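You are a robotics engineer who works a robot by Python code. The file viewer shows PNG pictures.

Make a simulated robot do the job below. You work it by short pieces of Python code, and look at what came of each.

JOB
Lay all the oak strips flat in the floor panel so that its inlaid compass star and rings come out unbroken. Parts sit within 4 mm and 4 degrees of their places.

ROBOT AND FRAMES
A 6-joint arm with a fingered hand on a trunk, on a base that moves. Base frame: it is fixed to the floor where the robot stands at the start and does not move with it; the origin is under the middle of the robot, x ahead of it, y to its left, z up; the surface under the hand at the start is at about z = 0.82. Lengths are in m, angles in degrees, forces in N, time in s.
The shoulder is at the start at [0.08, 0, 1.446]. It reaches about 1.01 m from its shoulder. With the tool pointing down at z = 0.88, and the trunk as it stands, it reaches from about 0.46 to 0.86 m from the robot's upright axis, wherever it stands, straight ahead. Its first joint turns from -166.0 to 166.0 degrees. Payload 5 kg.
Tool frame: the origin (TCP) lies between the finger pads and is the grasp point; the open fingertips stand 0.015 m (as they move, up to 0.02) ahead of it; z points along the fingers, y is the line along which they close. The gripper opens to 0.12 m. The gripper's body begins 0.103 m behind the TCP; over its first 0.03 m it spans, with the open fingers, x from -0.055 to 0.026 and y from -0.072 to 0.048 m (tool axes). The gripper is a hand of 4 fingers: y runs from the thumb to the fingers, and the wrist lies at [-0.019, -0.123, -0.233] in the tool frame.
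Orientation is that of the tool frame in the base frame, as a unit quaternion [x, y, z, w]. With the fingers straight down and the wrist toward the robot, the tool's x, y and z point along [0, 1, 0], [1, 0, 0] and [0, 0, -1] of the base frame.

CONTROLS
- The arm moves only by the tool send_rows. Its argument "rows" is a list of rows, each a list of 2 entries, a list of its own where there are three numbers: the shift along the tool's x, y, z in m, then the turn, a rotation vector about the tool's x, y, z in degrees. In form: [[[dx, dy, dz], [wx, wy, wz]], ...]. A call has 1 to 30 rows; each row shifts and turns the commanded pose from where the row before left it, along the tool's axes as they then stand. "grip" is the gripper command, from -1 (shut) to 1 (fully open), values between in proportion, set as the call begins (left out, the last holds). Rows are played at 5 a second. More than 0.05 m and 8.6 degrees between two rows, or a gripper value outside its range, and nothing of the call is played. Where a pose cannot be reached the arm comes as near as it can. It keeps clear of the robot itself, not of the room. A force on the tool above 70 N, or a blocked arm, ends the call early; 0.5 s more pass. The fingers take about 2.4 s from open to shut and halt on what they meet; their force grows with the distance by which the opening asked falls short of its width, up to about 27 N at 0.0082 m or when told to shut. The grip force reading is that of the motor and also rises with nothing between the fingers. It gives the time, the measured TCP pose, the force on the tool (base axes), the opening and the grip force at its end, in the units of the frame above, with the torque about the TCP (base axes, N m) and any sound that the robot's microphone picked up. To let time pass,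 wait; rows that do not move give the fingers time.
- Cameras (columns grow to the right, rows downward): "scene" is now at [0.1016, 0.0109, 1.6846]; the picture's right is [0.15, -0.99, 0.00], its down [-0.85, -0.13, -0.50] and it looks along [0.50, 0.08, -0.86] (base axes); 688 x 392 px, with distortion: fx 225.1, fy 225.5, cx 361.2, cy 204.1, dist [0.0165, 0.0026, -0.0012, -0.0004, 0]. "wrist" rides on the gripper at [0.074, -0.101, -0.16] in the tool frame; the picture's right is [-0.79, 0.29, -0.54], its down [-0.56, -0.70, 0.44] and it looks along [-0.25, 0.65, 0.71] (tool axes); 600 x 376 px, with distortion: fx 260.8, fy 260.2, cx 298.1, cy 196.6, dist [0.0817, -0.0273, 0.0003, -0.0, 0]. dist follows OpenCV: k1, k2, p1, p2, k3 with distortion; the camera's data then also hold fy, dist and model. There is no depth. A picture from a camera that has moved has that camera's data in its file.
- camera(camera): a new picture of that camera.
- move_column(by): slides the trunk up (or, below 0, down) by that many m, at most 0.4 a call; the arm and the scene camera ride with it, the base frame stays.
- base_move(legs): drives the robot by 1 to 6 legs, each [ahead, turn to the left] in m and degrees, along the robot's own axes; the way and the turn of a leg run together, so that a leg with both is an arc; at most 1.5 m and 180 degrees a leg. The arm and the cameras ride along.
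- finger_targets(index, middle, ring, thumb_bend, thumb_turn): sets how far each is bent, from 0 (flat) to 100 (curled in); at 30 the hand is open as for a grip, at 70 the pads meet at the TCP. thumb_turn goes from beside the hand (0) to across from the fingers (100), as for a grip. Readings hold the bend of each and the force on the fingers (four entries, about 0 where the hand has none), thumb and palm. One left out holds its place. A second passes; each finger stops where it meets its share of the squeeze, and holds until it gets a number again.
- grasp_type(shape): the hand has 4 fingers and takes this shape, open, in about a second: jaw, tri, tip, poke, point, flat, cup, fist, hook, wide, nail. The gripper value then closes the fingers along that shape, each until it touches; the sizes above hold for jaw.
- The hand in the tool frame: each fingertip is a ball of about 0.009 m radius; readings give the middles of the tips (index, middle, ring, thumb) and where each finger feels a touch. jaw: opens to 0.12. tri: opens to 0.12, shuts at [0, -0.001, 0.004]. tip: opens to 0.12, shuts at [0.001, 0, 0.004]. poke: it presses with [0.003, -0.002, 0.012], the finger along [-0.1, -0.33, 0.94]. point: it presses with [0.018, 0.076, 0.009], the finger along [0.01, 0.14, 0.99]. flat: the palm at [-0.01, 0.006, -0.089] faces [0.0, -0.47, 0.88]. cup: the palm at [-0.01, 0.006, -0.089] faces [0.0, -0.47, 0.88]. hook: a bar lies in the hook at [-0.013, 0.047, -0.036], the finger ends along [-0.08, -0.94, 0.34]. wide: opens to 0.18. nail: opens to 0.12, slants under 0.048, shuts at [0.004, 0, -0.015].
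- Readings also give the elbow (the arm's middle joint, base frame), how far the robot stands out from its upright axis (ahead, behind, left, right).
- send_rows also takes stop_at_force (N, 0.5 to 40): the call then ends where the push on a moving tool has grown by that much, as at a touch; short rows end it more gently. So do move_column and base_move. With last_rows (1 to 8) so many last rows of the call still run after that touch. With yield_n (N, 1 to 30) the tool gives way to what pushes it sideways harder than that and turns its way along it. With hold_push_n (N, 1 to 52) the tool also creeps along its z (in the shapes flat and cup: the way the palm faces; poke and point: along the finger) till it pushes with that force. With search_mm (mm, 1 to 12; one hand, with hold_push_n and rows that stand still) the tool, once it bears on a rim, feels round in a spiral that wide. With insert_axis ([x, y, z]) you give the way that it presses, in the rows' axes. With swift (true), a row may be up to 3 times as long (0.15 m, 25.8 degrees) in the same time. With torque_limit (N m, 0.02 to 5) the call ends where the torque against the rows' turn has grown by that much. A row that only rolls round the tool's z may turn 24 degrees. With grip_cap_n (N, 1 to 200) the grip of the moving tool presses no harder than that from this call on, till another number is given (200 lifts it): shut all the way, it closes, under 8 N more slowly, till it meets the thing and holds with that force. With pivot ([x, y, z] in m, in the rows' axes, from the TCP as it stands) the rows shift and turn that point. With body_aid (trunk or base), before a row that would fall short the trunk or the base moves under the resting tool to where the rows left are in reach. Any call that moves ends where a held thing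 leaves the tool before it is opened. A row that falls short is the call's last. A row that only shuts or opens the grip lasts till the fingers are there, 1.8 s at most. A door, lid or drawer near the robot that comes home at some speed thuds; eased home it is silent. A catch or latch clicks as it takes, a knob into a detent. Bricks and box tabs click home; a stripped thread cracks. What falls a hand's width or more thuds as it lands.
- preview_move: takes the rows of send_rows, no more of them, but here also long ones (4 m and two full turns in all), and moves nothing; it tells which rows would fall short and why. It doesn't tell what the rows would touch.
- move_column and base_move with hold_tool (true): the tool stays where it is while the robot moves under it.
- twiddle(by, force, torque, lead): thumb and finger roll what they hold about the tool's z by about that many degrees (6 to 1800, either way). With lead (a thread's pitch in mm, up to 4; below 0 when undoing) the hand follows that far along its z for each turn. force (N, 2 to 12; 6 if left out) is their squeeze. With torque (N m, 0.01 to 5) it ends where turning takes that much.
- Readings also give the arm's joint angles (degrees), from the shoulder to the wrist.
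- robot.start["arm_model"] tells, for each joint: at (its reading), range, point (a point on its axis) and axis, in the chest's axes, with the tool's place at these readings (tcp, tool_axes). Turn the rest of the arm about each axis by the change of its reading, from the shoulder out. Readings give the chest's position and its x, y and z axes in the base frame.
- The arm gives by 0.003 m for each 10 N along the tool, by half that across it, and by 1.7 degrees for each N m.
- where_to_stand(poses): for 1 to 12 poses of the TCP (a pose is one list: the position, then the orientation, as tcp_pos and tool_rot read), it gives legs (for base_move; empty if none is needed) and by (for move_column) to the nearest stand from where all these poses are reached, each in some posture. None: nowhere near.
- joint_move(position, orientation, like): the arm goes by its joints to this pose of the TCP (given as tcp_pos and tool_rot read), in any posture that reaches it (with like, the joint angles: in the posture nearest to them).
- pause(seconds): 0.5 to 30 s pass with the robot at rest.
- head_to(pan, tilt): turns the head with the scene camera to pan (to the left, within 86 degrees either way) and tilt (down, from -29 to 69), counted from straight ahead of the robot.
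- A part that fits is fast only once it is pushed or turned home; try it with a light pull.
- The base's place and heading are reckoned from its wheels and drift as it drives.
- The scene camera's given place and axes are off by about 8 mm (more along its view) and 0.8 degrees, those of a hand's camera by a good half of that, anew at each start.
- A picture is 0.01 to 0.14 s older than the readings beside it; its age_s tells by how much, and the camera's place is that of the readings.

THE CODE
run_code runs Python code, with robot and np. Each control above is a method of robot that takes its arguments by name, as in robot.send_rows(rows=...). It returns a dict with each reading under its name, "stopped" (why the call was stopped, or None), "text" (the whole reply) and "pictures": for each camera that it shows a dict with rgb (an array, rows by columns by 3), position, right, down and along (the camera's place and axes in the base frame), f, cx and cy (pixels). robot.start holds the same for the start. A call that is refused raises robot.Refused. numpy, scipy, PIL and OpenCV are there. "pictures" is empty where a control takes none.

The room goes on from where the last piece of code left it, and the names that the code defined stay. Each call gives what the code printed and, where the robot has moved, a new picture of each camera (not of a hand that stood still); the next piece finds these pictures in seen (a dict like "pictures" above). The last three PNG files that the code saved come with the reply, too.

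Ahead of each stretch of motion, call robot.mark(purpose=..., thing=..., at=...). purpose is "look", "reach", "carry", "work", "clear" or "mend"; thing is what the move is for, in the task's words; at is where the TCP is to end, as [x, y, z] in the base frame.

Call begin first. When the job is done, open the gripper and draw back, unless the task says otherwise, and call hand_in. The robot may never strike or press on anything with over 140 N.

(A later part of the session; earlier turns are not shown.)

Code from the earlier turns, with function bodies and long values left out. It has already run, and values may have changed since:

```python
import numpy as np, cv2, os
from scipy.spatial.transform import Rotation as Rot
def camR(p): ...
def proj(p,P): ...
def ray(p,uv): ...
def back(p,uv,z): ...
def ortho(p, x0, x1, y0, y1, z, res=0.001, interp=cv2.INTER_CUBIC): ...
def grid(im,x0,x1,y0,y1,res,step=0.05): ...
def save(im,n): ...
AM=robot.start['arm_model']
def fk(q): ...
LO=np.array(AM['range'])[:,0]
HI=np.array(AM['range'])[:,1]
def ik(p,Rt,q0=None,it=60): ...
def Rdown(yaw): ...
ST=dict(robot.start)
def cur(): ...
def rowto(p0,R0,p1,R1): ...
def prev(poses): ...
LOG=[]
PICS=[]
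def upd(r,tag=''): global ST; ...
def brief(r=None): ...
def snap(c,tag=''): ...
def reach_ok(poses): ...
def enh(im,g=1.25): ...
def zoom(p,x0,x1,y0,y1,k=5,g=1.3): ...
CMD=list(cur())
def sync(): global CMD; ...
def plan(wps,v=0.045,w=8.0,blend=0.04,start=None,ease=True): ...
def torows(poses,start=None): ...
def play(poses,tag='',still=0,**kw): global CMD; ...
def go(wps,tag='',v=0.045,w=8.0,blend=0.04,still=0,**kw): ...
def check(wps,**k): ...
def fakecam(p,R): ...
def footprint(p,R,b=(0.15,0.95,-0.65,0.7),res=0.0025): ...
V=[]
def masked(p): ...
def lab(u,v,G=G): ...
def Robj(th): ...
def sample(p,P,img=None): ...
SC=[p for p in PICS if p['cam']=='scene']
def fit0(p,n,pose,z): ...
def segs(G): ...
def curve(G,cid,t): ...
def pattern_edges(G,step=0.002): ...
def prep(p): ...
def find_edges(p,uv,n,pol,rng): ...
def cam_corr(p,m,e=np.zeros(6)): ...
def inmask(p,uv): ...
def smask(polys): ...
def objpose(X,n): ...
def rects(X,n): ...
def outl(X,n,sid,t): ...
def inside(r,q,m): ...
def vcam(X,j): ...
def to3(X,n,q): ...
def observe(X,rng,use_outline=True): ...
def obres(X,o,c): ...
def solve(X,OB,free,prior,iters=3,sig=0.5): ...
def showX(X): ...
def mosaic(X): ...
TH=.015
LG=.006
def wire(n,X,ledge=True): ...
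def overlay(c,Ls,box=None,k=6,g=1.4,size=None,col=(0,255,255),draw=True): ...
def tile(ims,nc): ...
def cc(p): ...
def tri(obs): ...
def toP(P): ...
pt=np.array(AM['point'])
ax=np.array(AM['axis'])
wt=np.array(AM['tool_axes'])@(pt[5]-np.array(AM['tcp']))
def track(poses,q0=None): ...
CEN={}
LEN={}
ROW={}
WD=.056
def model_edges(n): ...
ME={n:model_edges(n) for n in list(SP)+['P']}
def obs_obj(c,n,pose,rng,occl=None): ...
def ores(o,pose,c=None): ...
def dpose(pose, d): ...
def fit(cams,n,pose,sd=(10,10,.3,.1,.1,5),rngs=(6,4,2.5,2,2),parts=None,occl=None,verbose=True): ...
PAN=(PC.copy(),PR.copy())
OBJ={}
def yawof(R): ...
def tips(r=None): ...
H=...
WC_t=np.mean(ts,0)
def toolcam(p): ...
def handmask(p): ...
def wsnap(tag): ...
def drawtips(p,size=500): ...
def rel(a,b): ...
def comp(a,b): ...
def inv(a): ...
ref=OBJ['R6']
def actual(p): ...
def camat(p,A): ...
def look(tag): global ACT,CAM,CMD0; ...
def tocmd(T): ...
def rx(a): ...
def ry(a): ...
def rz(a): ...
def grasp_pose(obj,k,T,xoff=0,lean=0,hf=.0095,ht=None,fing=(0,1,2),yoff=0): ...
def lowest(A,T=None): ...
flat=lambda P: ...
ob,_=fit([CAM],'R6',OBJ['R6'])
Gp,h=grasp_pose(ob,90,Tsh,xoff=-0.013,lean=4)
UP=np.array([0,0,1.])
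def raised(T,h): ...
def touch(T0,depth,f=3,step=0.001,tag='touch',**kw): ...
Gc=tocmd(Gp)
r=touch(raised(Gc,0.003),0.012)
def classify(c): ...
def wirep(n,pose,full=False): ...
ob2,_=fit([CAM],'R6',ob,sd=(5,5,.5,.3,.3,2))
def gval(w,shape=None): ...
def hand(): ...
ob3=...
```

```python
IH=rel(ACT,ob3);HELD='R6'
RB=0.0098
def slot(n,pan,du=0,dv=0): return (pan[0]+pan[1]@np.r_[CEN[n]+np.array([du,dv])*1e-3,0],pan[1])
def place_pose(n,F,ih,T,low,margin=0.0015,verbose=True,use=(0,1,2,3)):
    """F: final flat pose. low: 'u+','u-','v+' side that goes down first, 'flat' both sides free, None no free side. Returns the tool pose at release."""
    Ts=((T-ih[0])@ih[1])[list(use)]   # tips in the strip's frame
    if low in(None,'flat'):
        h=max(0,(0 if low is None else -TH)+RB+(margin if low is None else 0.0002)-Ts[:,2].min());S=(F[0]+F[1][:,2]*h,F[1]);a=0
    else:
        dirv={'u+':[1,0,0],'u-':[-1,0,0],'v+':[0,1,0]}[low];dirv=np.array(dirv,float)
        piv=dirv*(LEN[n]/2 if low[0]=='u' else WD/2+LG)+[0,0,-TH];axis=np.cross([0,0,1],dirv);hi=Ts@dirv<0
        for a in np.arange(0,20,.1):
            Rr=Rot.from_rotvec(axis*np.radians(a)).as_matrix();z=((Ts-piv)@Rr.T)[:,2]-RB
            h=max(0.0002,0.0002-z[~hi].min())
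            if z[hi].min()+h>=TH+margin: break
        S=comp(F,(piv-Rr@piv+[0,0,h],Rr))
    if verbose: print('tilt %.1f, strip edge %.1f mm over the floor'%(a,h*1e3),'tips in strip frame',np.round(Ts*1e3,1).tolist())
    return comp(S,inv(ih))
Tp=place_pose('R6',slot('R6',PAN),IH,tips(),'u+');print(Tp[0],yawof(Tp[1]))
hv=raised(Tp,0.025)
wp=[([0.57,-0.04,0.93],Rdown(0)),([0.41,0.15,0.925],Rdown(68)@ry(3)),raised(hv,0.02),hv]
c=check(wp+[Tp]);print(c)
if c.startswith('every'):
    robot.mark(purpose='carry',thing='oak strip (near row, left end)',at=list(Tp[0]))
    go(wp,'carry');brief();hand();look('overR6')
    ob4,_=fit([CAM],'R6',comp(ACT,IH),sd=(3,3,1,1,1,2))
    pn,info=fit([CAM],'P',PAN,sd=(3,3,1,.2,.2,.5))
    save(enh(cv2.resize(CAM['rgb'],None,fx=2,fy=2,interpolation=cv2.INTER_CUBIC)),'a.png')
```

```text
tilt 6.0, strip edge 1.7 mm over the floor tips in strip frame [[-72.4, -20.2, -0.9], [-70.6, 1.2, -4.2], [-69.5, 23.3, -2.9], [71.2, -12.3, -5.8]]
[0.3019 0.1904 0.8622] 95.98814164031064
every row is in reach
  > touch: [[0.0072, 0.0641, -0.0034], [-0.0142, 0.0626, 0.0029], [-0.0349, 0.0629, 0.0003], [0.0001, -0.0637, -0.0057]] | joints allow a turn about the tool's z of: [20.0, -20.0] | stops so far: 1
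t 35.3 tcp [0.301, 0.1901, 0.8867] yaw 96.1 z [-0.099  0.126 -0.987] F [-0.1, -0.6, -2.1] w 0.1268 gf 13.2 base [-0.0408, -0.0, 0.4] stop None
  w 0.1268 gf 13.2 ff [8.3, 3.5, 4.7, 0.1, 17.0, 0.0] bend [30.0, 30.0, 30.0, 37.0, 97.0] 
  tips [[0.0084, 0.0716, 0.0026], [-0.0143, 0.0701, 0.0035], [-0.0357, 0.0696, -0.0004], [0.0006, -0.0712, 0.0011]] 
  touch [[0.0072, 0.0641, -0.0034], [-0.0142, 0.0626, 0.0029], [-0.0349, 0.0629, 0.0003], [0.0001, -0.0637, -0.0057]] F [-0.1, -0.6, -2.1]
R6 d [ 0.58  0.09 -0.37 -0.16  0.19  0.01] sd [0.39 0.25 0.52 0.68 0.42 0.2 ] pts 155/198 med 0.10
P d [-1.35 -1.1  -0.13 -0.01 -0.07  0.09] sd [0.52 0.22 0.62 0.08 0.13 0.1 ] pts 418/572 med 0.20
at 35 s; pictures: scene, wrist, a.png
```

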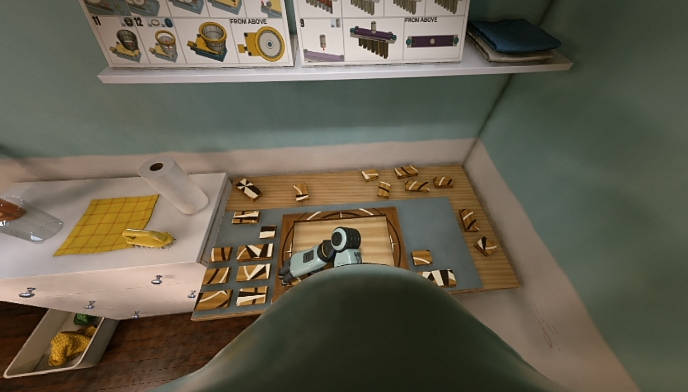

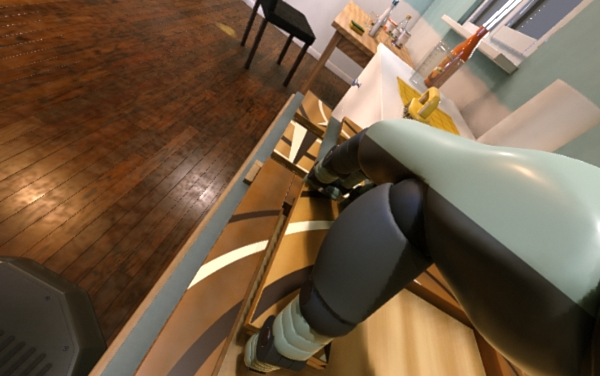

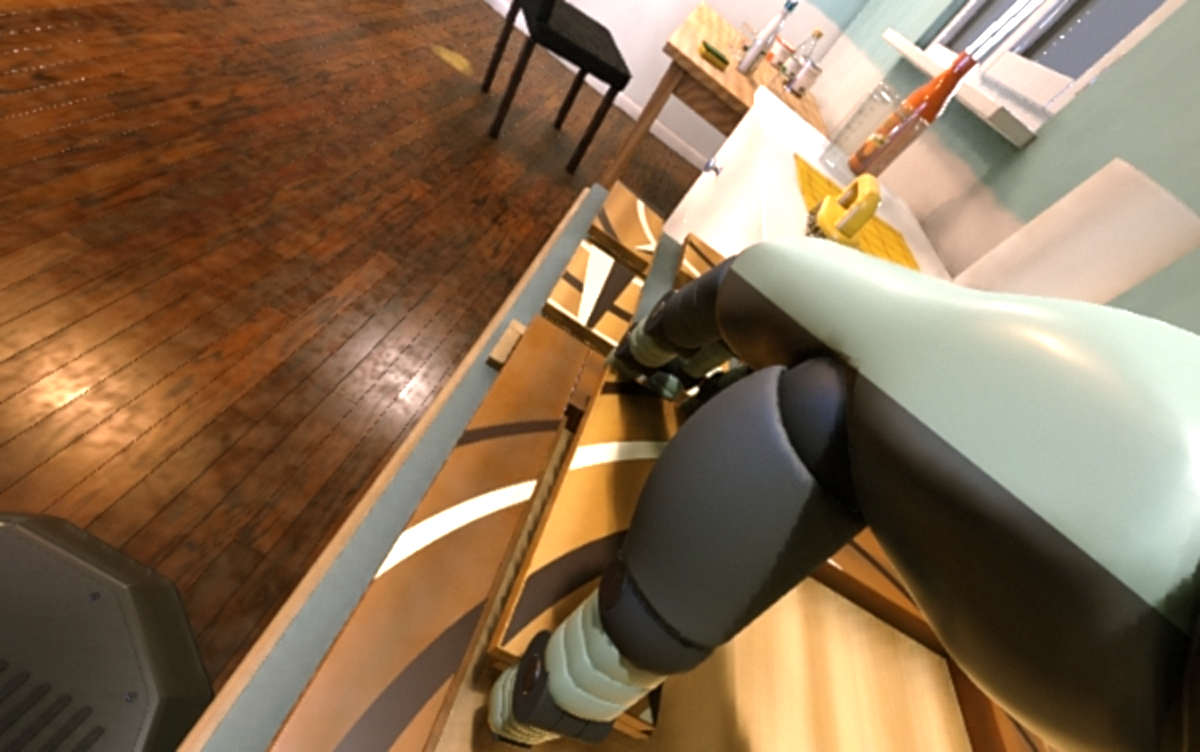

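```python
def box_occl(c,n,pose,m=0.002):
    lo=np.array([-LEN[n]/2-m,-WD/2-m,-TH-m]);hi=np.array([LEN[n]/2+m,WD/2+LG+m,m])
    def f(P):
        o=(c['position']-pose[0])@pose[1];d=(P-c['position'])@pose[1]
        with np.errstate(divide='ignore',invalid='ignore'): t0=(lo-o)/d;t1=(hi-o)/d
        a=np.minimum(t0,t1).max(1);b=np.maximum(t0,t1).min(1);return (a<b)&(a<1)
    return f
LAID={}   # name: pose relative to the panel
def panelwire(pan):
    E=ME['P'];return pan[0]+np.stack([E['q']-E['T']*4e-4,E['q']+E['T']*4e-4],1)@pan[1].T
def measure(n,show=True,sdh=(3,3,.7,1,.7,2),sdp=(3,3,.7,.15,.15,.5),extra=()):
    global IH,PN,OBH
    OBH,_=fit([CAM],n,comp(ACT,IH),sd=sdh);IH=rel(ACT,OBH)
    parts={'P':(np.zeros(3),np.eye(3))};parts.update(LAID);parts.update({m:rel(PAN,OBJ[m]) for m in extra})
    PN,info=fit([CAM],'panel',PAN,sd=sdp,parts=parts,occl=box_occl(CAM,n,OBH))
    e=rel(slot(n,PN),OBH);print('strip vs slot',np.round(e[0]*1e3,2),np.round(np.degrees(Rot.from_matrix(e[1]).as_rotvec()),2))
    if show:
        L=np.vstack([wirep(n,OBH),panelwire(PN)]+[wirep(m,comp(PN,LAID[m])) for m in LAID])
        L=L[(np.abs(proj(CAM,L))<2000).all((1,2))]
        g=min(2.5,150/np.percentile(CAM['rgb'][180:,150:330].mean(-1),80))
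        save(overlay(CAM,L,box=(255,255,125),size=850,g=g),'a.png')
measure('R6',extra=('L1','L2'),show=False)
Tp=place_pose('R6',slot('R6',PN,0.2,0.3),IH,tips(),'u+');Tc=tocmd(Tp)
go([raised(Tc,0.012),raised(Tc,0.003)],'lower',v=0.012,blend=0.002,stop_at_force=6);brief();look('nearR6')
measure('R6',extra=('L1','L2'))
Tp=place_pose('R6',slot('R6',PN,0.2,0.3),IH,tips(),'u+');e=rel(ACT,Tp);print('to go (panel axes)',(Tp[0]-ACT[0])@PN[1]*1e3,np.degrees(Rot.from_matrix(PN[1].T@Tp[1]@ACT[1].T@PN[1]).as_rotvec()))
```

```text
R6 d [ 0.65  0.06 -0.28 -0.18  0.15 -0.01] sd [0.35 0.23 0.47 0.67 0.39 0.19] pts 153/197 med 0.10
panel d [-0.64 -1.39 -0.06 -0.09  0.09 -0.02] sd [0.39 0.17 0.44 0.06 0.06 0.04] pts 1075/1264 med 0.15
strip vs slot [ 4.2   1.21 31.96] [-0.26  5.8   0.11]
tilt 6.2, strip edge 1.2 mm over the floor tips in strip frame [[-72.1, -20.6, -1.5], [-70.8, 2.0, -4.3], [-70.2, 23.6, -2.1], [70.6, -12.3, -5.4]]
  > touch: [[0.0074, 0.0624, -0.0034], [-0.0132, 0.0624, 0.0026], [-0.0364, 0.0638, -0.0005], [-0.0001, -0.0641, -0.0062]] | joints allow a turn about the tool's z of: [20.0, -20.0] | stops so far: 1
t 36.6 tcp [0.3016, 0.1914, 0.8641] yaw 96.1 z [-0.091  0.135 -0.987] F [0.0, 1.3, -1.4] w 0.1276 gf 15.5 base [-0.0408, -0.0, 0.4] stop None
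R6 d [ 0.21  0.12  0.05 -0.32  0.24 -0.08] sd [0.34 0.23 0.46 0.64 0.39 0.19] pts 173/202 med 0.09
panel d [-1.31 -0.55 -0.37  0.02  0.1   0.1 ] sd [0.37 0.16 0.46 0.12 0.05 0.04] pts 1051/1216 med 0.16
strip vs slot [ 3.28  1.26 11.06] [-0.19  6.52 -0.06]
tilt 7.0, strip edge 0.8 mm over the floor tips in strip frame [[-70.8, -20.9, -1.1], [-71.4, 0.7, -5.6], [-69.7, 23.8, -3.5], [71.1, -11.6, -4.8]]
to go (panel axes) [-0.7859 -0.955  -2.6702] [0.1958 0.4782 0.0448]
at 37 s; pictures: scene, wrist, a.png
```

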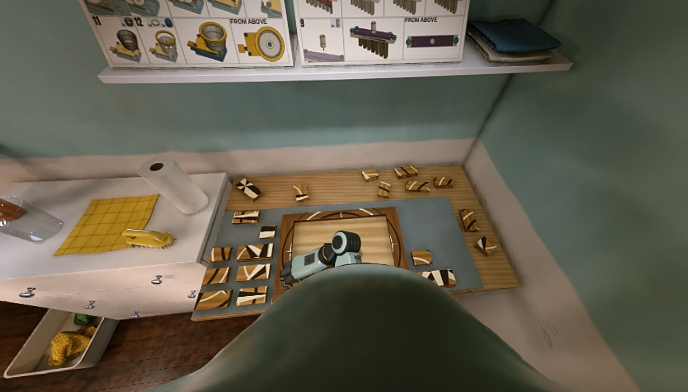

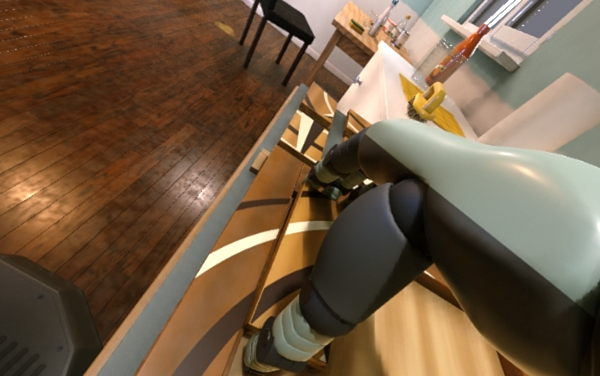

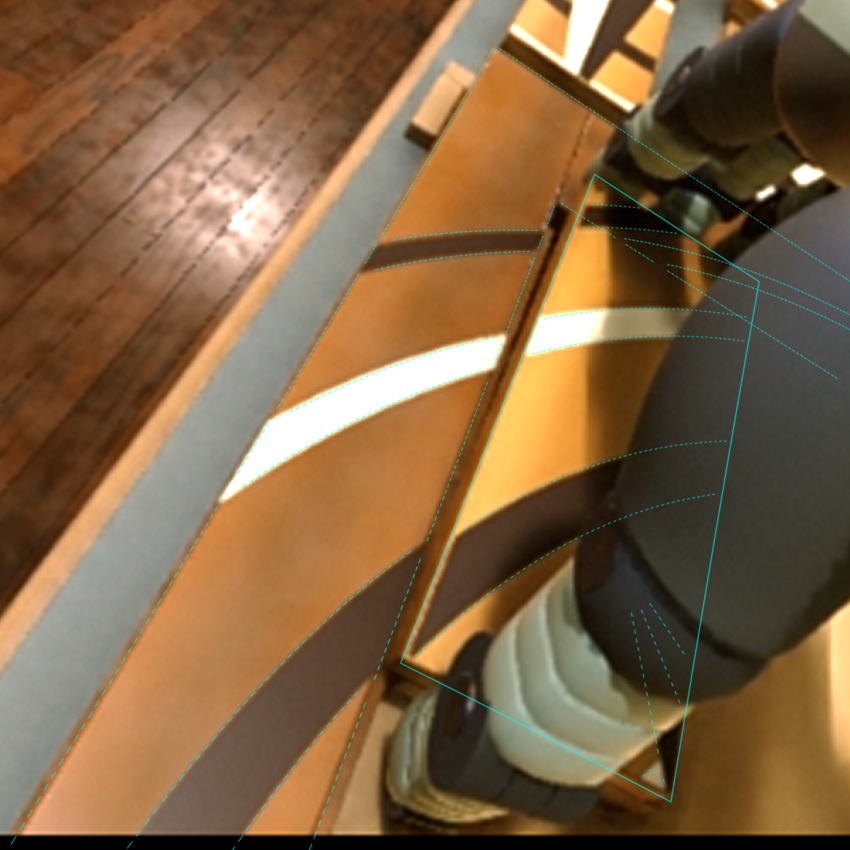

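```python
Tp=place_pose('R6',slot('R6',PN,0.4,0.4),IH,np.mean([l[1]['fingertips'] for l in LOG[-3:]],0),'u+');Tc=tocmd(Tp)
r=play([raised(Tc,0.002),raised(Tc,0.001),raised(Tc,0.0),raised(Tc,-0.001),raised(Tc,-0.002)],'set',stop_at_force=3);brief();hand()
look('setR6');measure('R6',extra=('L1','L2'))
```

```text
tilt 6.6, strip edge 0.9 mm over the floor tips in strip frame [[-72.1, -20.7, -1.5], [-71.3, 1.2, -4.9], [-70.2, 23.4, -2.9], [70.7, -12.1, -5.1]]
STOP: stopped in row 3: the force on the tool changed by as much as was asked; the commanded pose now lies on the row's line, as far along as the tool got
t 37.7 tcp [0.2993, 0.1924, 0.8636] yaw 95.9 z [-0.089  0.137 -0.987] F [0.3, 0.1, 0.6] w 0.1269 gf 18.8 base [-0.0408, -0.0, 0.4] stop stopped in row 3: the force on the tool changed by as much as was asked; the commanded pose now lies on the row's line, as far along as the tool got
  w 0.1269 gf 18.8 ff [9.8, 4.9, 3.9, 0.0, 17.2, 0.0] bend [30.0, 30.0, 30.0, 37.0, 97.0] 
  tips [[0.008, 0.0711, 0.0036], [-0.0133, 0.0705, 0.0046], [-0.0362, 0.0688, 0.0007], [-0.0006, -0.0715, 0.0012]] 
  touch [[0.0083, 0.063, -0.0017], [-0.0155, 0.0668, 0.0065], [-0.0359, 0.0634, -0.0014], [-0.0005, -0.0635, -0.0037]] F [0.3, 0.1, 0.6]
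R6 d [ 0.11  0.04 -0.07  0.5  -0.32  0.17] sd [0.35 0.24 0.46 0.65 0.4  0.19] pts 168/202 med 0.09
panel d [-0.33 -0.52 -0.41  0.04  0.06 -0.09] sd [0.37 0.16 0.44 0.11 0.05 0.04] pts 998/1131 med 0.13
strip vs slot [ 1.97 -0.07  9.91] [0.39 6.38 0.05]
at 38 s; pictures: scene, wrist, a.png
```

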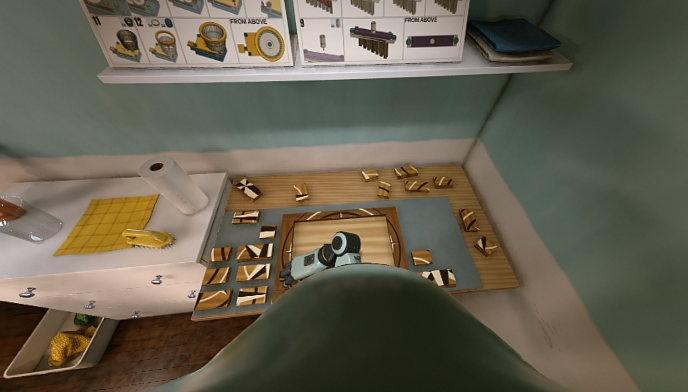

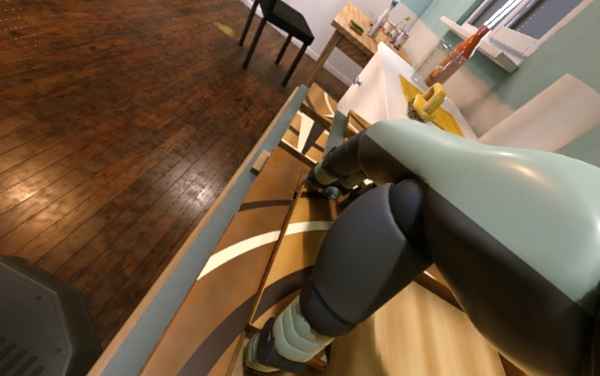

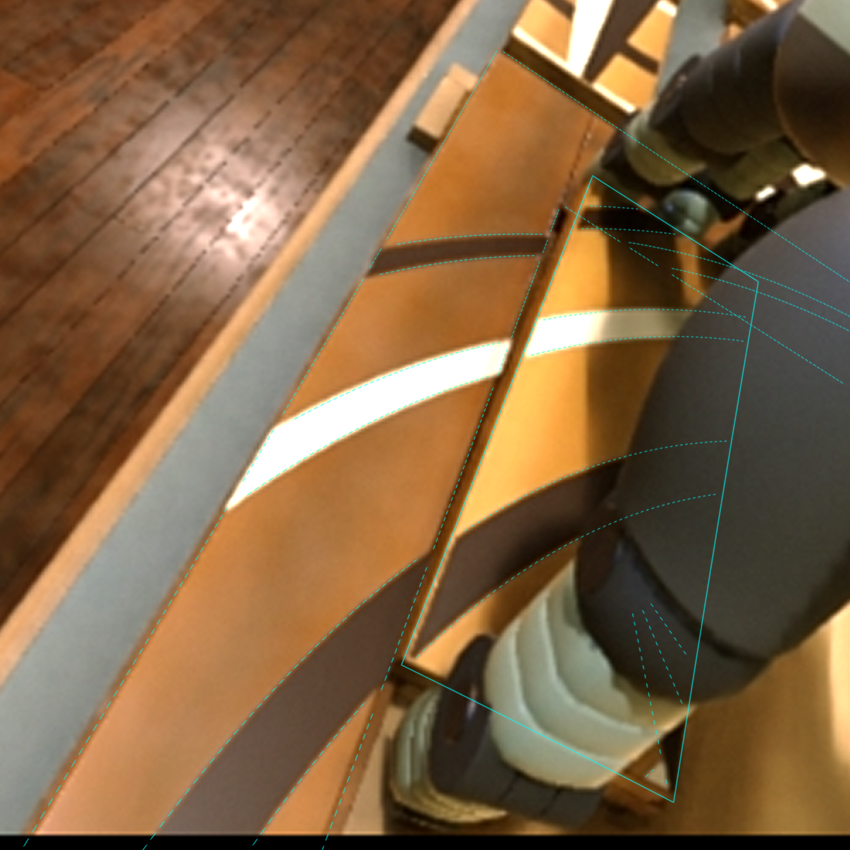

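```python
robot.mark(purpose='clear',thing='oak strip (near row, left end)',at=list(CMD[0]+UP*0.04))
play([],'open',still=2,grip=gval(LEN['R6']+0.008));brief();hand()
go([raised(CMD,0.04)],'up',v=0.02);look('laidR6')
def verify(n,guess=None,show=True,extra=(),others=True):
    global PN
    parts={'P':(np.zeros(3),np.eye(3))};parts.update({m:v for m,v in LAID.items() if m!=n});parts.update({m:rel(PAN,OBJ[m]) for m in extra})
    PN,info=fit([CAM],'panel',PAN,sd=(3,3,.7,.15,.15,.5),parts=parts)
    g=slot(n,PN) if guess is None else guess
    f6,_=fit([CAM],n,g,sd=(3,3,5,5,5,2));f3,i3=fit([CAM],n,g,sd=(3,3,.05,.03,.03,2))
    LAID[n]=rel(PN,f3);print(n,'offset from its place: u %.2f v %.2f mm, %.2f deg'%(*((LAID[n][0][:2]-CEN[n])*1e3),np.degrees(Rot.from_matrix(LAID[n][1]).as_rotvec()[2])))
    if show:
        L=np.vstack([panelwire(PN)]+[wirep(m,comp(PN,LAID[m])) for m in LAID]);L=L[(np.abs(proj(CAM,L))<2000).all((1,2))]
        uv=proj(CAM,f3[0]);g=min(2.5,150/np.percentile(CAM['rgb'][180:,150:330].mean(-1),80))
        save(np.hstack([overlay(CAM,L,box=(uv[0]-20,uv[1],100),size=700,g=g,draw=d) for d in(False,True)]),'a.png')
verify('R6',extra=('L1','L2'))
```

```text
> mean force: [0.24, 0.06, 0.22] | joints allow a turn about the tool's z of: [20.0, -20.0] | stops so far: 1
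t 39.2 tcp [0.2992, 0.1923, 0.8635] yaw 96.1 z [-0.091  0.135 -0.987] F [-0.8, -0.2, 0.8] w 0.135 gf 0.1 base [-0.0408, -0.0, 0.4] stop None
  w 0.135 gf 0.1 ff [0.1, 0.1, 0.1, 0.0, 0.0, 0.0] bend [28.0, 27.0, 26.0, 15.0, 98.0] 
  tips [[0.0071, 0.076, -0.0002], [-0.0138, 0.0761, 0.0], [-0.0357, 0.0777, -0.0044], [0.0, -0.0772, -0.0016]] 
  touch None F [-0.8, -0.2, 0.8]
  > joints allow a turn about the tool's z of: [20.0, -10.0] | stops so far: 1
panel d [-0.52 -1.17 -0.24  0.04  0.04 -0.04] sd [0.35 0.16 0.41 0.05 0.06 0.04] pts 1306/1477 med 0.16
R6 d [-0.24  1.09  0.1   0.27 -0.1  -0.48] sd [0.85 0.39 1.63 0.96 0.75 0.26] pts 275/290 med 0.08
R6 d [-0.24  1.07 -0.    0.   -0.   -0.47] sd [0.19 0.21 0.05 0.03 0.03 0.14] pts 276/291 med 0.09
R6 offset from its place: u -0.24 v 1.07 mm, -0.47 deg
at 40 s; pictures: scene, wrist, a.png
```

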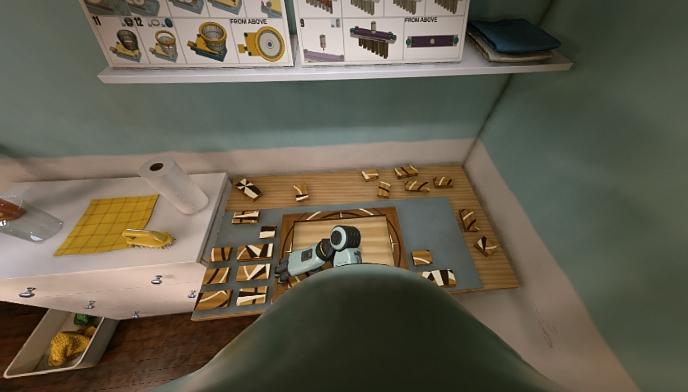

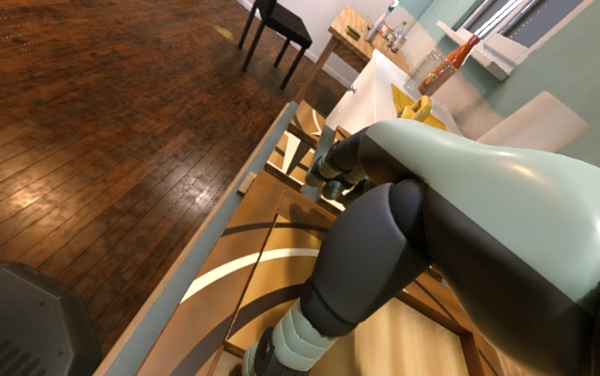

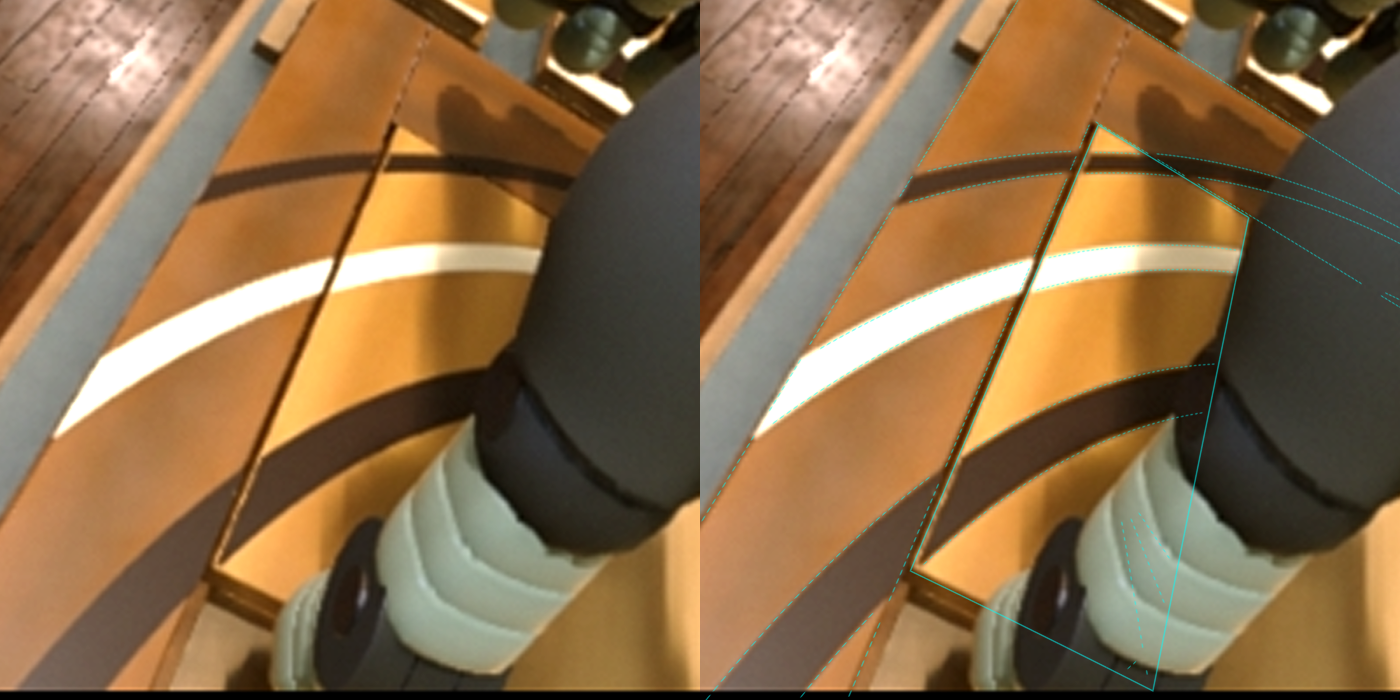

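```python
def vcheck(poses,dx=0,dy=0,dh=0,dz=0,via=True):
    """preview as if the base stood shifted by dx,dy, turned dh, trunk dz"""
    b=np.array([*ST['chest position'][:2],0]);Rz=rz(-dh)
    ps=[(b+Rz@(np.array(p)-b-[dx,dy,dz]),Rz@R) for p,R in poses]
    hd=np.array(ST['chest axes'][0]);a=np.degrees(np.arctan2(hd[1],hd[0]))
    pre=[]
    if via:
        y=yawof(CMD[1]);u=np.array([np.cos(np.radians(a)),np.sin(np.radians(a)),0]);zz=ST['chest position'][2]-0.56
        pre=[(b+0.56*u+UP*zz,Rdown(a+(y-a)*0.4)),(b+0.58*u+UP*zz,Rdown(a))]
        pre.append((0.5*(pre[-1][0]+ps[0][0]),Rot.from_matrix([pre[-1][1],ps[0][1]]).mean().as_matrix()))
    t=robot.preview_move(rows=torows(pre+ps))['text'].split('\n')[0]
    return 'ok' if t.startswith('every') else t[18:130]
Ttri=np.array([[.008,.0425,.010],[-.014,.0425,.011],[-.036,.0425,.006],[0,-.0425,.009]])
def trial(n,k,xoff,lean,low,T=None,fing=(0,1)):
    T=Ttri.copy() if T is None else T;half=(LEN[n]/2 if k%180 else .032)+.0075;T[:3,1]=half;T[3,1]=-half
    g,h=grasp_pose(OBJ[n],k,T,xoff=xoff,lean=lean,hf=.0103,fing=fing);ih=rel(g,OBJ[n])
    return g,place_pose(n,slot(n,PAN),ih,T,low,verbose=False,use=tuple(fing)+(3,))
g,p=trial('R1',90,0.005,7,'u+');print(g[0],yawof(g[1]),p[0],yawof(p[1]))
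for dx in(0.08,0.11,0.14): print('pick',dx,vcheck([raised(g,.06),g],dx))
for dx in(0,0.02,0.04,0.06): print('place',dx,vcheck([raised(p,.05),p],dx))
g,p=trial('R5',90,0.003,2,'u-');print(g[0],yawof(g[1]),p[0],yawof(p[1]))
for dx in(0.13,0.16,0.19): print('pick',dx,vcheck([raised(g,.06),g],dx))
for dx,dy,dz in((0,0,0),(0,0,0.06),(-0.06,0.12,0.06),(-0.06,0.12,0.11)): print('place',dx,dy,dz,vcheck([raised(p,.04),p],dx,dy,0,dz))
```

```text
[ 0.8572 -0.0533  0.8415] -66.76693838701972 [0.3305 0.0889 0.8698] 95.60005281311132
pick 0.08 ok
pick 0.11 ok
pick 0.14 ok
place 0 row 4, 5 (row 4: joint 5 at its end (1 is at the shoulder); short by 0.028 m and 12.0 degrees; the last pose is 
place 0.02 row 4, 5 (row 4: joint 5 at its end (1 is at the shoulder); short by 0.033 m and 13.0 degrees; the last pose is 
place 0.04 row 4, 5 (row 4: joint 5 at its end (1 is at the shoulder); short by 0.038 m and 14.0 degrees; the last pose is 
place 0.06 row 4, 5 (row 4: joint 5 at its end (1 is at the shoulder); short by 0.044 m and 15.0 degrees; the last pose is 
[ 0.8162 -0.4207  0.841 ] -86.22250552424889 [ 0.3461 -0.0922  0.8695] 95.83053225363524
pick 0.13 row 5 (row 5: the arm is stretched; short by 0.046 m and 0.0 degrees; the last pose is in reach with the trunk m
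pick 0.16 ok
pick 0.19 ok
place 0 0 0 row 4, 5 (row 4: joint 5 at its end (1 is at the shoulder); short by 0.055 m and 24.0 degrees; the last pose is 
place 0 0 0.06 row 4 (row 4: joint 5 at its end (1 is at the shoulder); short by 0.028 m and 12.0 degrees; the last pose is in 
place -0.06 0.12 0.06 row 4 (row 4: joint 5 at its end (1 is at the shoulder); short by 0.038 m and 14.0 degrees; another posture of t
place -0.06 0.12 0.11 ok
at 40 s; pictures: scene, wrist
```

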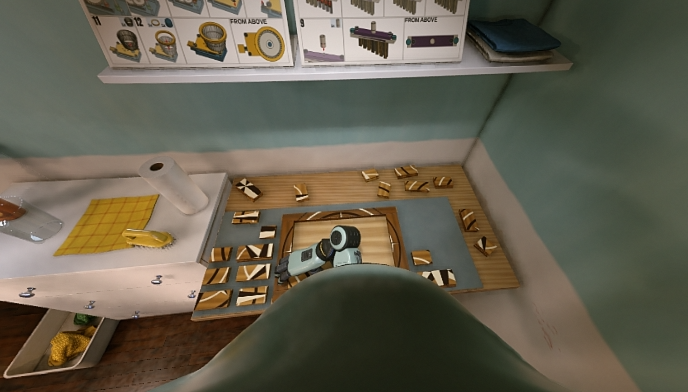

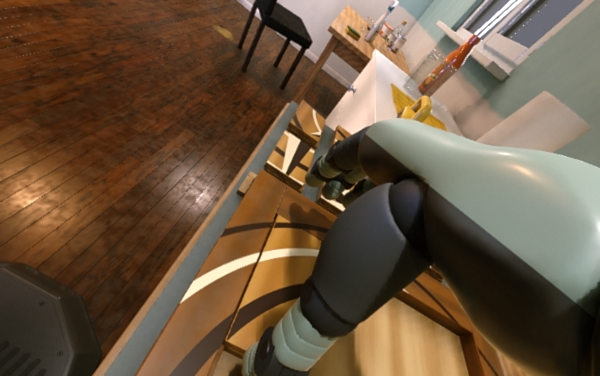

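```python
A7=np.array(AM['tool_axes'])@ax[6]
def ikc(p,R):
    """closed form, working posture; p,R in the chest frame -> q, elbow, ok"""
    w=p+R@wt;sh=pt[1];d=w-sh
    w0=pt[5]-sh;e0=pt[3]-sh;a0=np.arctan2(w0[1],w0[0]);u0=np.array([np.cos(a0),np.sin(a0),0])
    l1=np.linalg.norm(e0);f0=w0-e0;l2=np.linalg.norm(f0);D=np.linalg.norm(d)
    if D>l1+l2-0.002: return None,None,D-(l1+l2)
    a=np.arctan2(d[1],d[0]);r=np.hypot(d[0],d[1])
    b=np.arctan2(d[2],r)-np.arccos((l1*l1+D*D-l2*l2)/(2*l1*D));ex,ez=l1*np.cos(b),l1*np.sin(b);g=np.arctan2(d[2]-ez,r-ex)
    b0=np.arctan2(e0[2],e0@u0);g0=np.arctan2(f0[2],f0@u0)
    q=np.array(AM['at'],float);q[0]-=np.degrees(a-a0);q[1]+=np.degrees(b-b0);q[3]+=np.degrees((g-b)-(g0-b0))
    q[4:]=0;_,R0,pts,axs=fk(q);a5,a6=axs[4],axs[5];a7=R@A7;c=np.cross(a6,a5)
    q[5]=-np.degrees(np.arccos(np.clip(a7@a5,-1,1)));n=-(a7-(a7@a5)*a5);q[4]=np.degrees(np.arctan2(np.cross(c,n)@a5,c@n))
    _,R1,pts,axs=fk(q);q[6]=np.degrees(Rot.from_matrix(R@R1.T).as_rotvec()@axs[6])
    return q,pts[3],0
t,R,_,_=fk(AM['at']);print(ikc(t,R))
for dz,ang,yaw,d in[(0,0,0,.46),(0,0,0,.44),(0,30,0,.46),(0,30,0,.44),(0,60,0,.36),(0,60,0,.28),(.1,0,0,.44),(.1,0,0,.42),(0,0,30,.44),(0,0,30,.42),(0,0,60,.36),(0,0,60,.34),(0,0,-60,.42),(0,0,-60,.40),(-.1,0,90,.30),(-.1,0,90,.28),(-.1,0,-90,.34),(-.1,0,-90,.32)]:
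    q,e,_=ikc(np.array([d*np.cos(np.radians(ang)),d*np.sin(np.radians(ang)),.85+dz-1.4457]),Rdown(ang+yaw));print(dz,ang,yaw,d,np.round(q),np.round(e,3))
```

```text
(array([-13.83  ,  30.73  ,   0.    , 103.39  ,  -8.3423, -97.8376,   9.9699]), array([ 0.3142,  0.0576, -0.3301]), 0)
0 0 0 0.46 [  4. -17.   0. 120.   3. -66.  -5.] [-0.002  0.006 -0.401]
0 0 0 0.44 [  5. -20.   0. 122.   3. -65.  -5.] [-0.022  0.008 -0.396]
0 30 0 0.46 [-34. -15.   0. 119.  -3. -66.   5.] [ 0.021 -0.04  -0.403]
0 30 0 0.44 [-35. -18.   0. 121.  -3. -66.   5.] [ 0.005 -0.052 -0.399]
0 60 0 0.36 [-74. -25.   0. 125.  -9. -64.  15.] [ 0.042 -0.133 -0.385]
0 60 0 0.28 [-83. -37.   0. 131. -16. -60.  27.] [ 0.054 -0.213 -0.348]
0.1 0 0 0.44 [  5. -16.   0. 136.   3. -84.  -4.] [ 0.006  0.006 -0.402]
0.1 0 0 0.42 [  5. -19.   0. 139.   3. -83.  -4.] [-0.016  0.008 -0.397]
0 0 30 0.44 [ 17. -15.   0. 118.  27. -77. -46.] [ 0.018  0.018 -0.404]
0 0 30 0.42 [ 18. -17.   0. 120.  27. -77. -48.] [-0.     0.026 -0.4  ]
0 0 60 0.36 [ 26. -16.   0. 119.  37. -98. -79.] [ 0.011  0.034 -0.401]
0 0 60 0.34 [ 28. -19.   0. 121.  37. -99. -81.] [-0.004  0.045 -0.398]
0 0 -60 0.42 [-20. -14.   0. 117. -37. -95.  74.] [ 0.023 -0.021 -0.404]
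0 0 -60 0.4 [-22. -17.   0. 120. -37. -95.  76.] [ 0.006 -0.03  -0.401]
-0.1 0 90 0.3 [  27.  -15.    0.  101.   33. -103. -114.] [ 0.02   0.031 -0.403]
-0.1 0 90 0.28 [  29.  -17.    0.  103.   33. -104. -116.] [ 0.006  0.041 -0.4  ]
-0.1 0 -90 0.34 [ -27.  -15.    0.  101.  -33. -103.  114.] [ 0.021 -0.03  -0.403]
-0.1 0 -90 0.32 [ -29.  -17.    0.  103.  -33. -104.  116.] [ 0.007 -0.041 -0.4  ]
at 40 s; pictures: none, as the robot has not moved
```

```python
def stand():
    a=ST['chest axes'][0];return np.array([*ST['chest position'][:2],np.degrees(np.arctan2(a[1],a[0])),ST['chest position'][2]])
def margin(T,S=None,full=False):
    S=stand() if S is None else S;Rz=rz(-S[2]);q,e,ex=ikc(Rz@(T[0]-[S[0],S[1],S[3]]),Rz@T[1])
    if q is None: return (-5-ex*200,'far') if full else -5-ex*200
    m=np.minimum(q-LO,HI-q);m[2]=99;m=np.r_[m,(e[0]-0.012)*200,(e[2]+S[3]-0.945)*200];m[3]=min(m[3],q[3]-14)
    return (round(m.min(),1),['j1','j2','','elb','roll','pitch','j7','body','table'][m.argmin()]) if full else m.min()
def mm(Ts,S): return min(margin(T,S) for T in Ts)
S=stand();print(S)
g,p=trial('R1',90,0.005,7,'u+')
for dz in(0,.04,.08,.11):
    print('dz',dz,'pick',[(dx,round(mm([g,raised(g,.05)],S+[dx,0,0,dz]))) for dx in(.06,.08,.1,.12,.14,.16,.18,.2)],'place',[(dx,round(mm([p,raised(p,.035)],S+[dx,0,0,dz]))) for dx in(0,.02,.04,.06)])
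g,p=trial('R5',90,0.003,0,'u-')
for dz in(0,.04,.08,.11):
    print('dz',dz,'pick',[(dx,round(mm([g,raised(g,.05)],S+[dx,0,0,dz]))) for dx in(.16,.18,.2,.22)],'place',[(dx,dy,round(mm([p,raised(p,.035)],S+[dx,dy,0,dz]))) for dx,dy in((0,0),(0.04,0),(-.04,.1),(-.06,.12))])
g,p=trial('L1',0,0.0,0,'v+');g2,p2=trial('L1',-90,0.0,0,None)
print(yawof(g[1]),yawof(p[1]),yawof(g2[1]))
for dz in(0,.04,.08,.11):
    print('dz',dz,[(dx,dy,round(mm([g,raised(g,.05)],S+[dx,dy,0,dz])),round(mm([p,raised(p,.035)],S+[dx,dy,0,dz]))) for dx,dy in((0,0),(-.04,.1),(-.06,.12),(-.08,.12))])
```

```text
[-0.0372  0.0002  0.      1.4457]
dz 0 pick [(0.06, -7), (0.08, 13), (0.1, 27), (0.12, 36), (0.14, 34), (0.16, 31), (0.18, 29), (0.2, 27)] place [(0, -5), (0.02, -6), (0.04, -6), (0.06, -7)]
dz 0.04 pick [(0.06, -11), (0.08, -8), (0.1, -5), (0.12, 23), (0.14, 33), (0.16, 39), (0.18, 37), (0.2, 35)] place [(0, -1), (0.02, -2), (0.04, -2), (0.06, -3)]
dz 0.08 pick [(0.06, -16), (0.08, -13), (0.1, -9), (0.12, -6), (0.14, 17), (0.16, 28), (0.18, 36), (0.2, 42)] place [(0, 3), (0.02, 3), (0.04, 2), (0.06, 2)]
dz 0.11 pick [(0.06, -19), (0.08, -16), (0.1, -13), (0.12, -10), (0.14, -7), (0.16, 13), (0.18, 25), (0.2, 34)] place [(0, 7), (0.02, 6), (0.04, 6), (0.06, 5)]
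dz 0 pick [(0.16, -6), (0.18, 18), (0.2, 28), (0.22, 36)] place [(0, 0, -14), (0.04, 0, -15), (-0.04, 0.1, -14), (-0.06, 0.12, -13)]
dz 0.04 pick [(0.16, -10), (0.18, -7), (0.2, 11), (0.22, 24)] place [(0, 0, -8), (0.04, 0, -9), (-0.04, 0.1, -9), (-0.06, 0.12, -7)]
dz 0.08 pick [(0.16, -14), (0.18, -12), (0.2, -9), (0.22, -6)] place [(0, 0, -2), (0.04, 0, -3), (-0.04, 0.1, -3), (-0.06, 0.12, -1)]
dz 0.11 pick [(0.16, -18), (0.18, -15), (0.2, -12), (0.22, -10)] place [(0, 0, 3), (0.04, 0, 1), (-0.04, 0.1, 2), (-0.06, 0.12, 3)]
5.969624354807245 5.869268683852265 -84.03037564519275
dz 0 [(0, 0, 18, -9), (-0.04, 0.1, 17, 5), (-0.06, 0.12, 17, 10), (-0.08, 0.12, 18, 14)]
dz 0.04 [(0, 0, 18, -10), (-0.04, 0.1, 17, 4), (-0.06, 0.12, 16, 9), (-0.08, 0.12, 17, 12)]
dz 0.08 [(0, 0, 18, -11), (-0.04, 0.1, 17, 4), (-0.06, 0.12, 16, 9), (-0.08, 0.12, 17, 12)]
dz 0.11 [(0, 0, 18, -11), (-0.04, 0.1, 17, 4), (-0.06, 0.12, 17, 9), (-0.08, 0.12, 17, 12)]
at 40 s; pictures: none, as the robot has not moved
```

```python
def drive(legs,tag='drive',**kw):
    r=upd(robot.base_move(legs=legs,**kw),tag);sync()
    print('base',ST['robot x, y, heading'],'stand',stand(),r['stopped']);return r
def column(by,**kw):
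    r=upd(robot.move_column(by=by,**kw),'column');sync();print('stand',stand(),r['stopped']);return r
def pathmargin(wps,S=None,start=None):
    ps=plan(wps,start=start);m=[margin(T,S,True) for T in ps];i=int(np.argmin([a for a,b in m]));return m[i],i,len(ps)
def safe_go(wps,tag,**kw):
    m=pathmargin(wps)
    if m[0][0]<1.5:
        c=check(wps);print(m,c)
        if not c.startswith('every'): raise RuntimeError('path not in reach')
    return go(wps,tag,**kw)
def qgo(*a,**k): return safe_go(*a,**k)
_play=play
def play(poses,tag='',still=0,**kw):
    global CMD
    poses=list(poses)+[poses[-1] if len(poses) else tuple(CMD)]*still
    while poses:
        ch,poses=poses[:30],poses[30:]
        r=upd(robot.send_rows(rows=torows(ch),**kw),tag)
        ex=[l for l in r['text'].split('\n') if (':' not in l or l.split(':')[0] not in robot.start) and not l.startswith(('touch','joints allow','stops so far'))]
        if ex: print('  >',tag,' | '.join(ex)[:260])
        if r['stopped'] or 'commanded pose' in r['text']: sync();return r
        CMD=[np.array(ch[-1][0]),ch[-1][1]]
    return r
g,p=trial('R1',90,0.005,7,'u+')
robot.mark(purpose='reach',thing='oak strip (near row, second from left)',at=list(g[0]))
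r=upd(robot.grasp_type(shape='tri'),'shape');hand()
drive([[0.11,0]])
hv=(g[0]+[-0.035,0,0.06],g[1])
safe_go([([0.55,0.10,0.93],Rdown(50)),([0.70,0.0,0.93],Rdown(-20)@ry(4)),hv],'hover',grip=gval(LEN['R1']+0.010));brief();hand();look('hoverR1')
fit([CAM],'R1',OBJ['R1']);Sx=snap('scene','hoverR1')
save(zoom(Sx,300,460,130,270,6),'b.png')
```

```text
w 0.1169 gf 0.1 ff [0.0, 0.0, 0.1, 0.1, 0.1, 0.0] bend [31.0, 30.0, 94.0, 20.0, 97.0] 
  tips [[0.0107, 0.066, 0.0051], [-0.011, 0.0695, 0.0059], [-0.033, -0.0086, -0.0634], [-0.0009, -0.0705, 0.0018]] 
  touch None F [-0.1, 0.0, -0.1]
base [0.073, 0.0015, 0.1] stand [ 0.074  -0.0003 -0.0573  1.4452] None
t 47.7 tcp [0.82, -0.0531, 0.9018] yaw -66.8 z [ 0.128  0.014 -0.992] F [-0.1, -0.5, -0.1] w 0.0799 gf 0.1 base [0.0729, 0.0015, 0.1] stop None
  w 0.0799 gf 0.1 ff [0.0, 0.1, 0.0, 0.0, 0.0, 0.0] bend [43.0, 43.0, 95.0, 44.0, 99.0] 
  tips [[0.0116, 0.0495, 0.0055], [-0.0108, 0.0498, 0.0046], [-0.0327, -0.0077, -0.0646], [0.0005, -0.051, 0.0027]] 
  touch None F [-0.1, -0.5, -0.1]
R1 d [-0.39  2.33  0.04 -0.    0.   -0.08] sd [0.21 0.12 0.29 0.1  0.1  0.25] pts 201/224 med 0.09
at 48 s; pictures: scene, wrist, b.png
```

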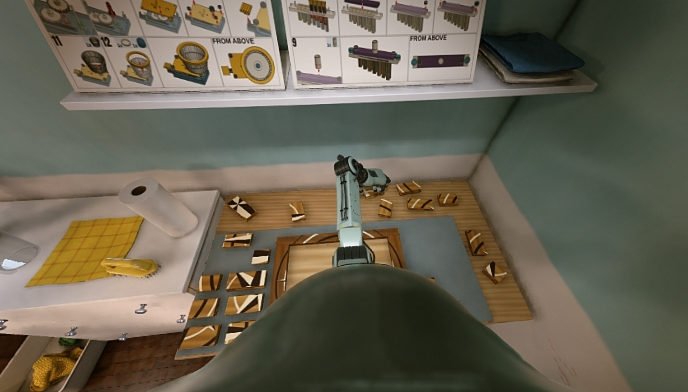

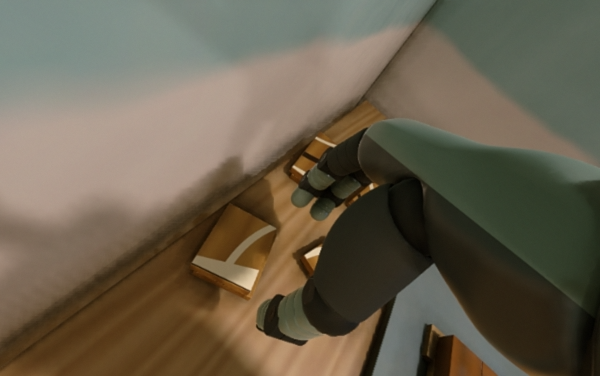

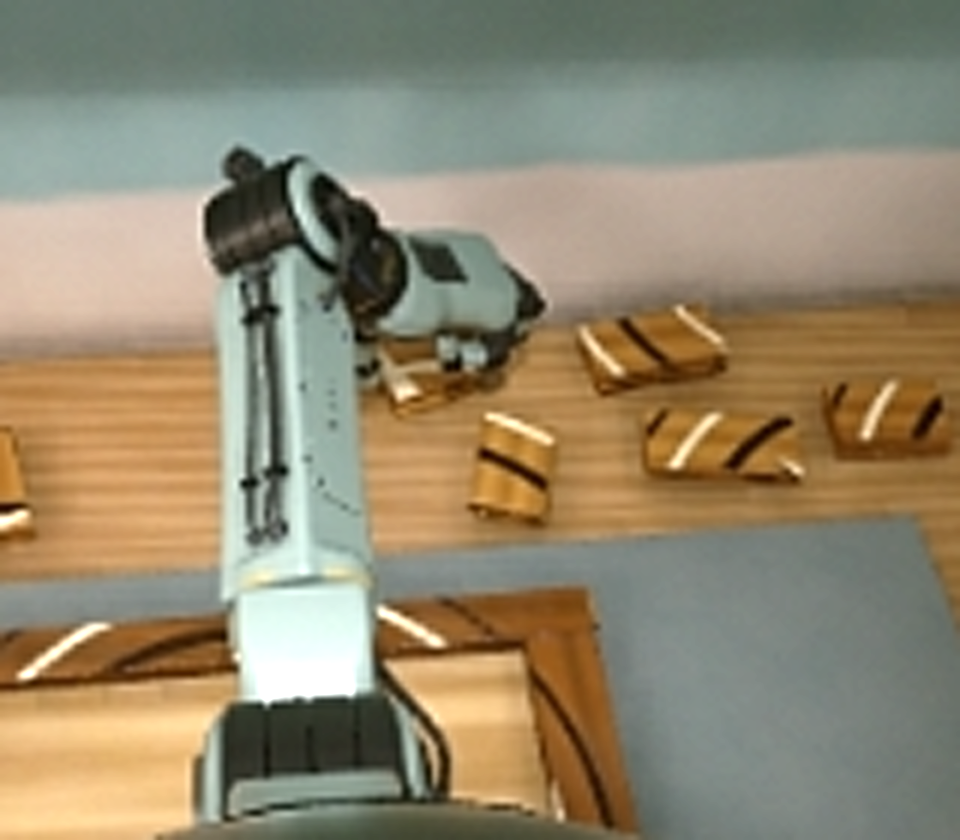

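```python
P,e=tri([(SC[5],(476,137)),(V[0],(376,42)),(PICS[-2],(421,21))]);print('corner',toP(P),e)
A=[];b=[]
for p,uvs in((H,[(232,10)]),(PICS[-2],[(436,2),(366,92)]),(V[0],[(345,76)]),(V[1],[(480,130)])):
    cx=cc(p)
    for d in ray(cx,uvs):
        n=np.array([-d[1],d[0]]);n/=np.linalg.norm(n);A.append(n);b.append(n@cx['position'][:2])
xy=np.linalg.lstsq(np.array(A),np.array(b),rcond=None)[0];print('corner line',toP([*xy,.85]),np.round(np.array(A)@xy-b,4))
ob,_=fit([CAM],'R1',OBJ['R1'])
def meantips(k=2): return np.mean([l[1]['fingertips'] for l in LOG[-k:]],0)
def shut_tips(T,half):
    T=T.copy();T[:3,1]=half;T[3,1]=-half;return T
Tsh=shut_tips(np.array([[.011,0,.0052],[-.011,0,.0052],[0,0,0],[0,0,.003]]),LEN['R1']/2+.0075)
Gp,h=grasp_pose(ob,90,Tsh,xoff=0.003,lean=7,hf=.0108,fing=(0,1));print(h)
for nm,q in(('cam',WC_t+[.004,-.008,-.009]),('knuckle',[.029,.06,-.06]),('index',[.02,.055,.005])): print(nm,toP(Gp[0]+Gp[1]@q))
print(margin(Gp,None,True))
```

```text
corner [0.6894 0.4617 0.1296] [[0.5, 0.0], [-2.7, 1.3], [2.5, -2.6]]
corner line [ 0.7049  0.4666 -0.0061] [-0.0022  0.0028  0.002  -0.0049  0.0032]
R1 d [-0.39  2.33  0.04 -0.    0.   -0.08] sd [0.21 0.12 0.29 0.1  0.1  0.25] pts 201/224 med 0.09
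[0.0135 0.0108 0.0173 0.0113]
cam [0.0397 0.4225 0.1526]
knuckle [0.2145 0.4399 0.0451]
index [ 0.2122  0.4382 -0.0207]
(np.float64(29.1), 'elb')
at 48 s; pictures: none, as the robot has not moved
```

```python
def grab(n,Gp,width,away=(0,0,0),lift=0.05,sq=0.004,pre=0.022):
    global IH,HELD
    Gc=tocmd(Gp)
    go([raised(Gc,pre),raised(Gc,0.010)],'down',v=0.02,blend=0.004)
    r=play([raised(Gc,0.006),raised(Gc,0.003),raised(Gc,0.001),Gc],'down2',stop_at_force=5)
    if r['stopped']: brief();hand();return False
    play([],'close',still=2,grip=gval(width-sq));hand()
    if ST['grasp_force']<3: return False
    return True
def liftup(n,ob,Gp,d=(0,0,0.05),sd=(3,3,1.5,4,4,3)):
    global IH,HELD,OBH
    go([raised(CMD,0.018),(CMD[0]+np.array(d),CMD[1])],'lift',v=0.025,blend=0.008);hand();look('lift'+n)
    OBH,_=fit([CAM],n,comp(ACT,rel(Gp,ob)),sd=sd);IH=rel(ACT,OBH);HELD=n
    g=min(2.5,150/np.percentile(CAM['rgb'][180:,150:330].mean(-1),80))
    save(overlay(CAM,wirep(n,OBH),size=500,g=g),'a.png')
robot.mark(purpose='reach',thing='oak strip (near row, second from left)',at=list(Gp[0]))
if grab('R1',Gp,LEN['R1']):
    robot.mark(purpose='carry',thing='oak strip (near row, second from left)',at=[0.33,0.089,0.87])
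    liftup('R1',ob,Gp,(-0.05,0,0.055))
```

```text
> close mean force: [-0.2, 0.47, 1.44]
  w 0.068 gf 5.9 ff [3.9, 4.8, 0.0, 0.1, 10.5, 0.0] bend [47.0, 47.0, 99.0, 48.0, 100.0] 
  tips [[0.0109, 0.0449, 0.0057], [-0.0106, 0.0441, 0.0051], [-0.0329, -0.0082, -0.0719], [0.0004, -0.0446, 0.0044]] 
  touch [[0.0111, 0.0374, 0.0041], [-0.011, 0.0369, 0.0038], None, [-0.0007, -0.0383, 0.0047]] F [1.1, -0.1, 1.7]
  w 0.0696 gf 6.9 ff [2.5, 3.5, 0.0, 0.1, 5.9, 0.1] bend [46.0, 47.0, 100.0, 47.0, 99.0] 
  tips [[0.0109, 0.0449, 0.0057], [-0.0119, 0.044, 0.0049], [-0.0329, -0.0045, -0.0767], [0.0008, -0.0441, 0.0042]] 
  touch [[0.011, 0.0366, 0.0048], [-0.0117, 0.036, 0.0055], None, [-0.0004, -0.0359, 0.0034]] F [0.3, 0.5, -0.8]
R1 d [-0.93 -1.24  0.08 -0.61 -0.02 -0.53] sd [0.68 0.3  0.94 2.03 0.91 0.31] pts 125/127 med 0.06
at 53 s; pictures: scene, wrist, a.png
```

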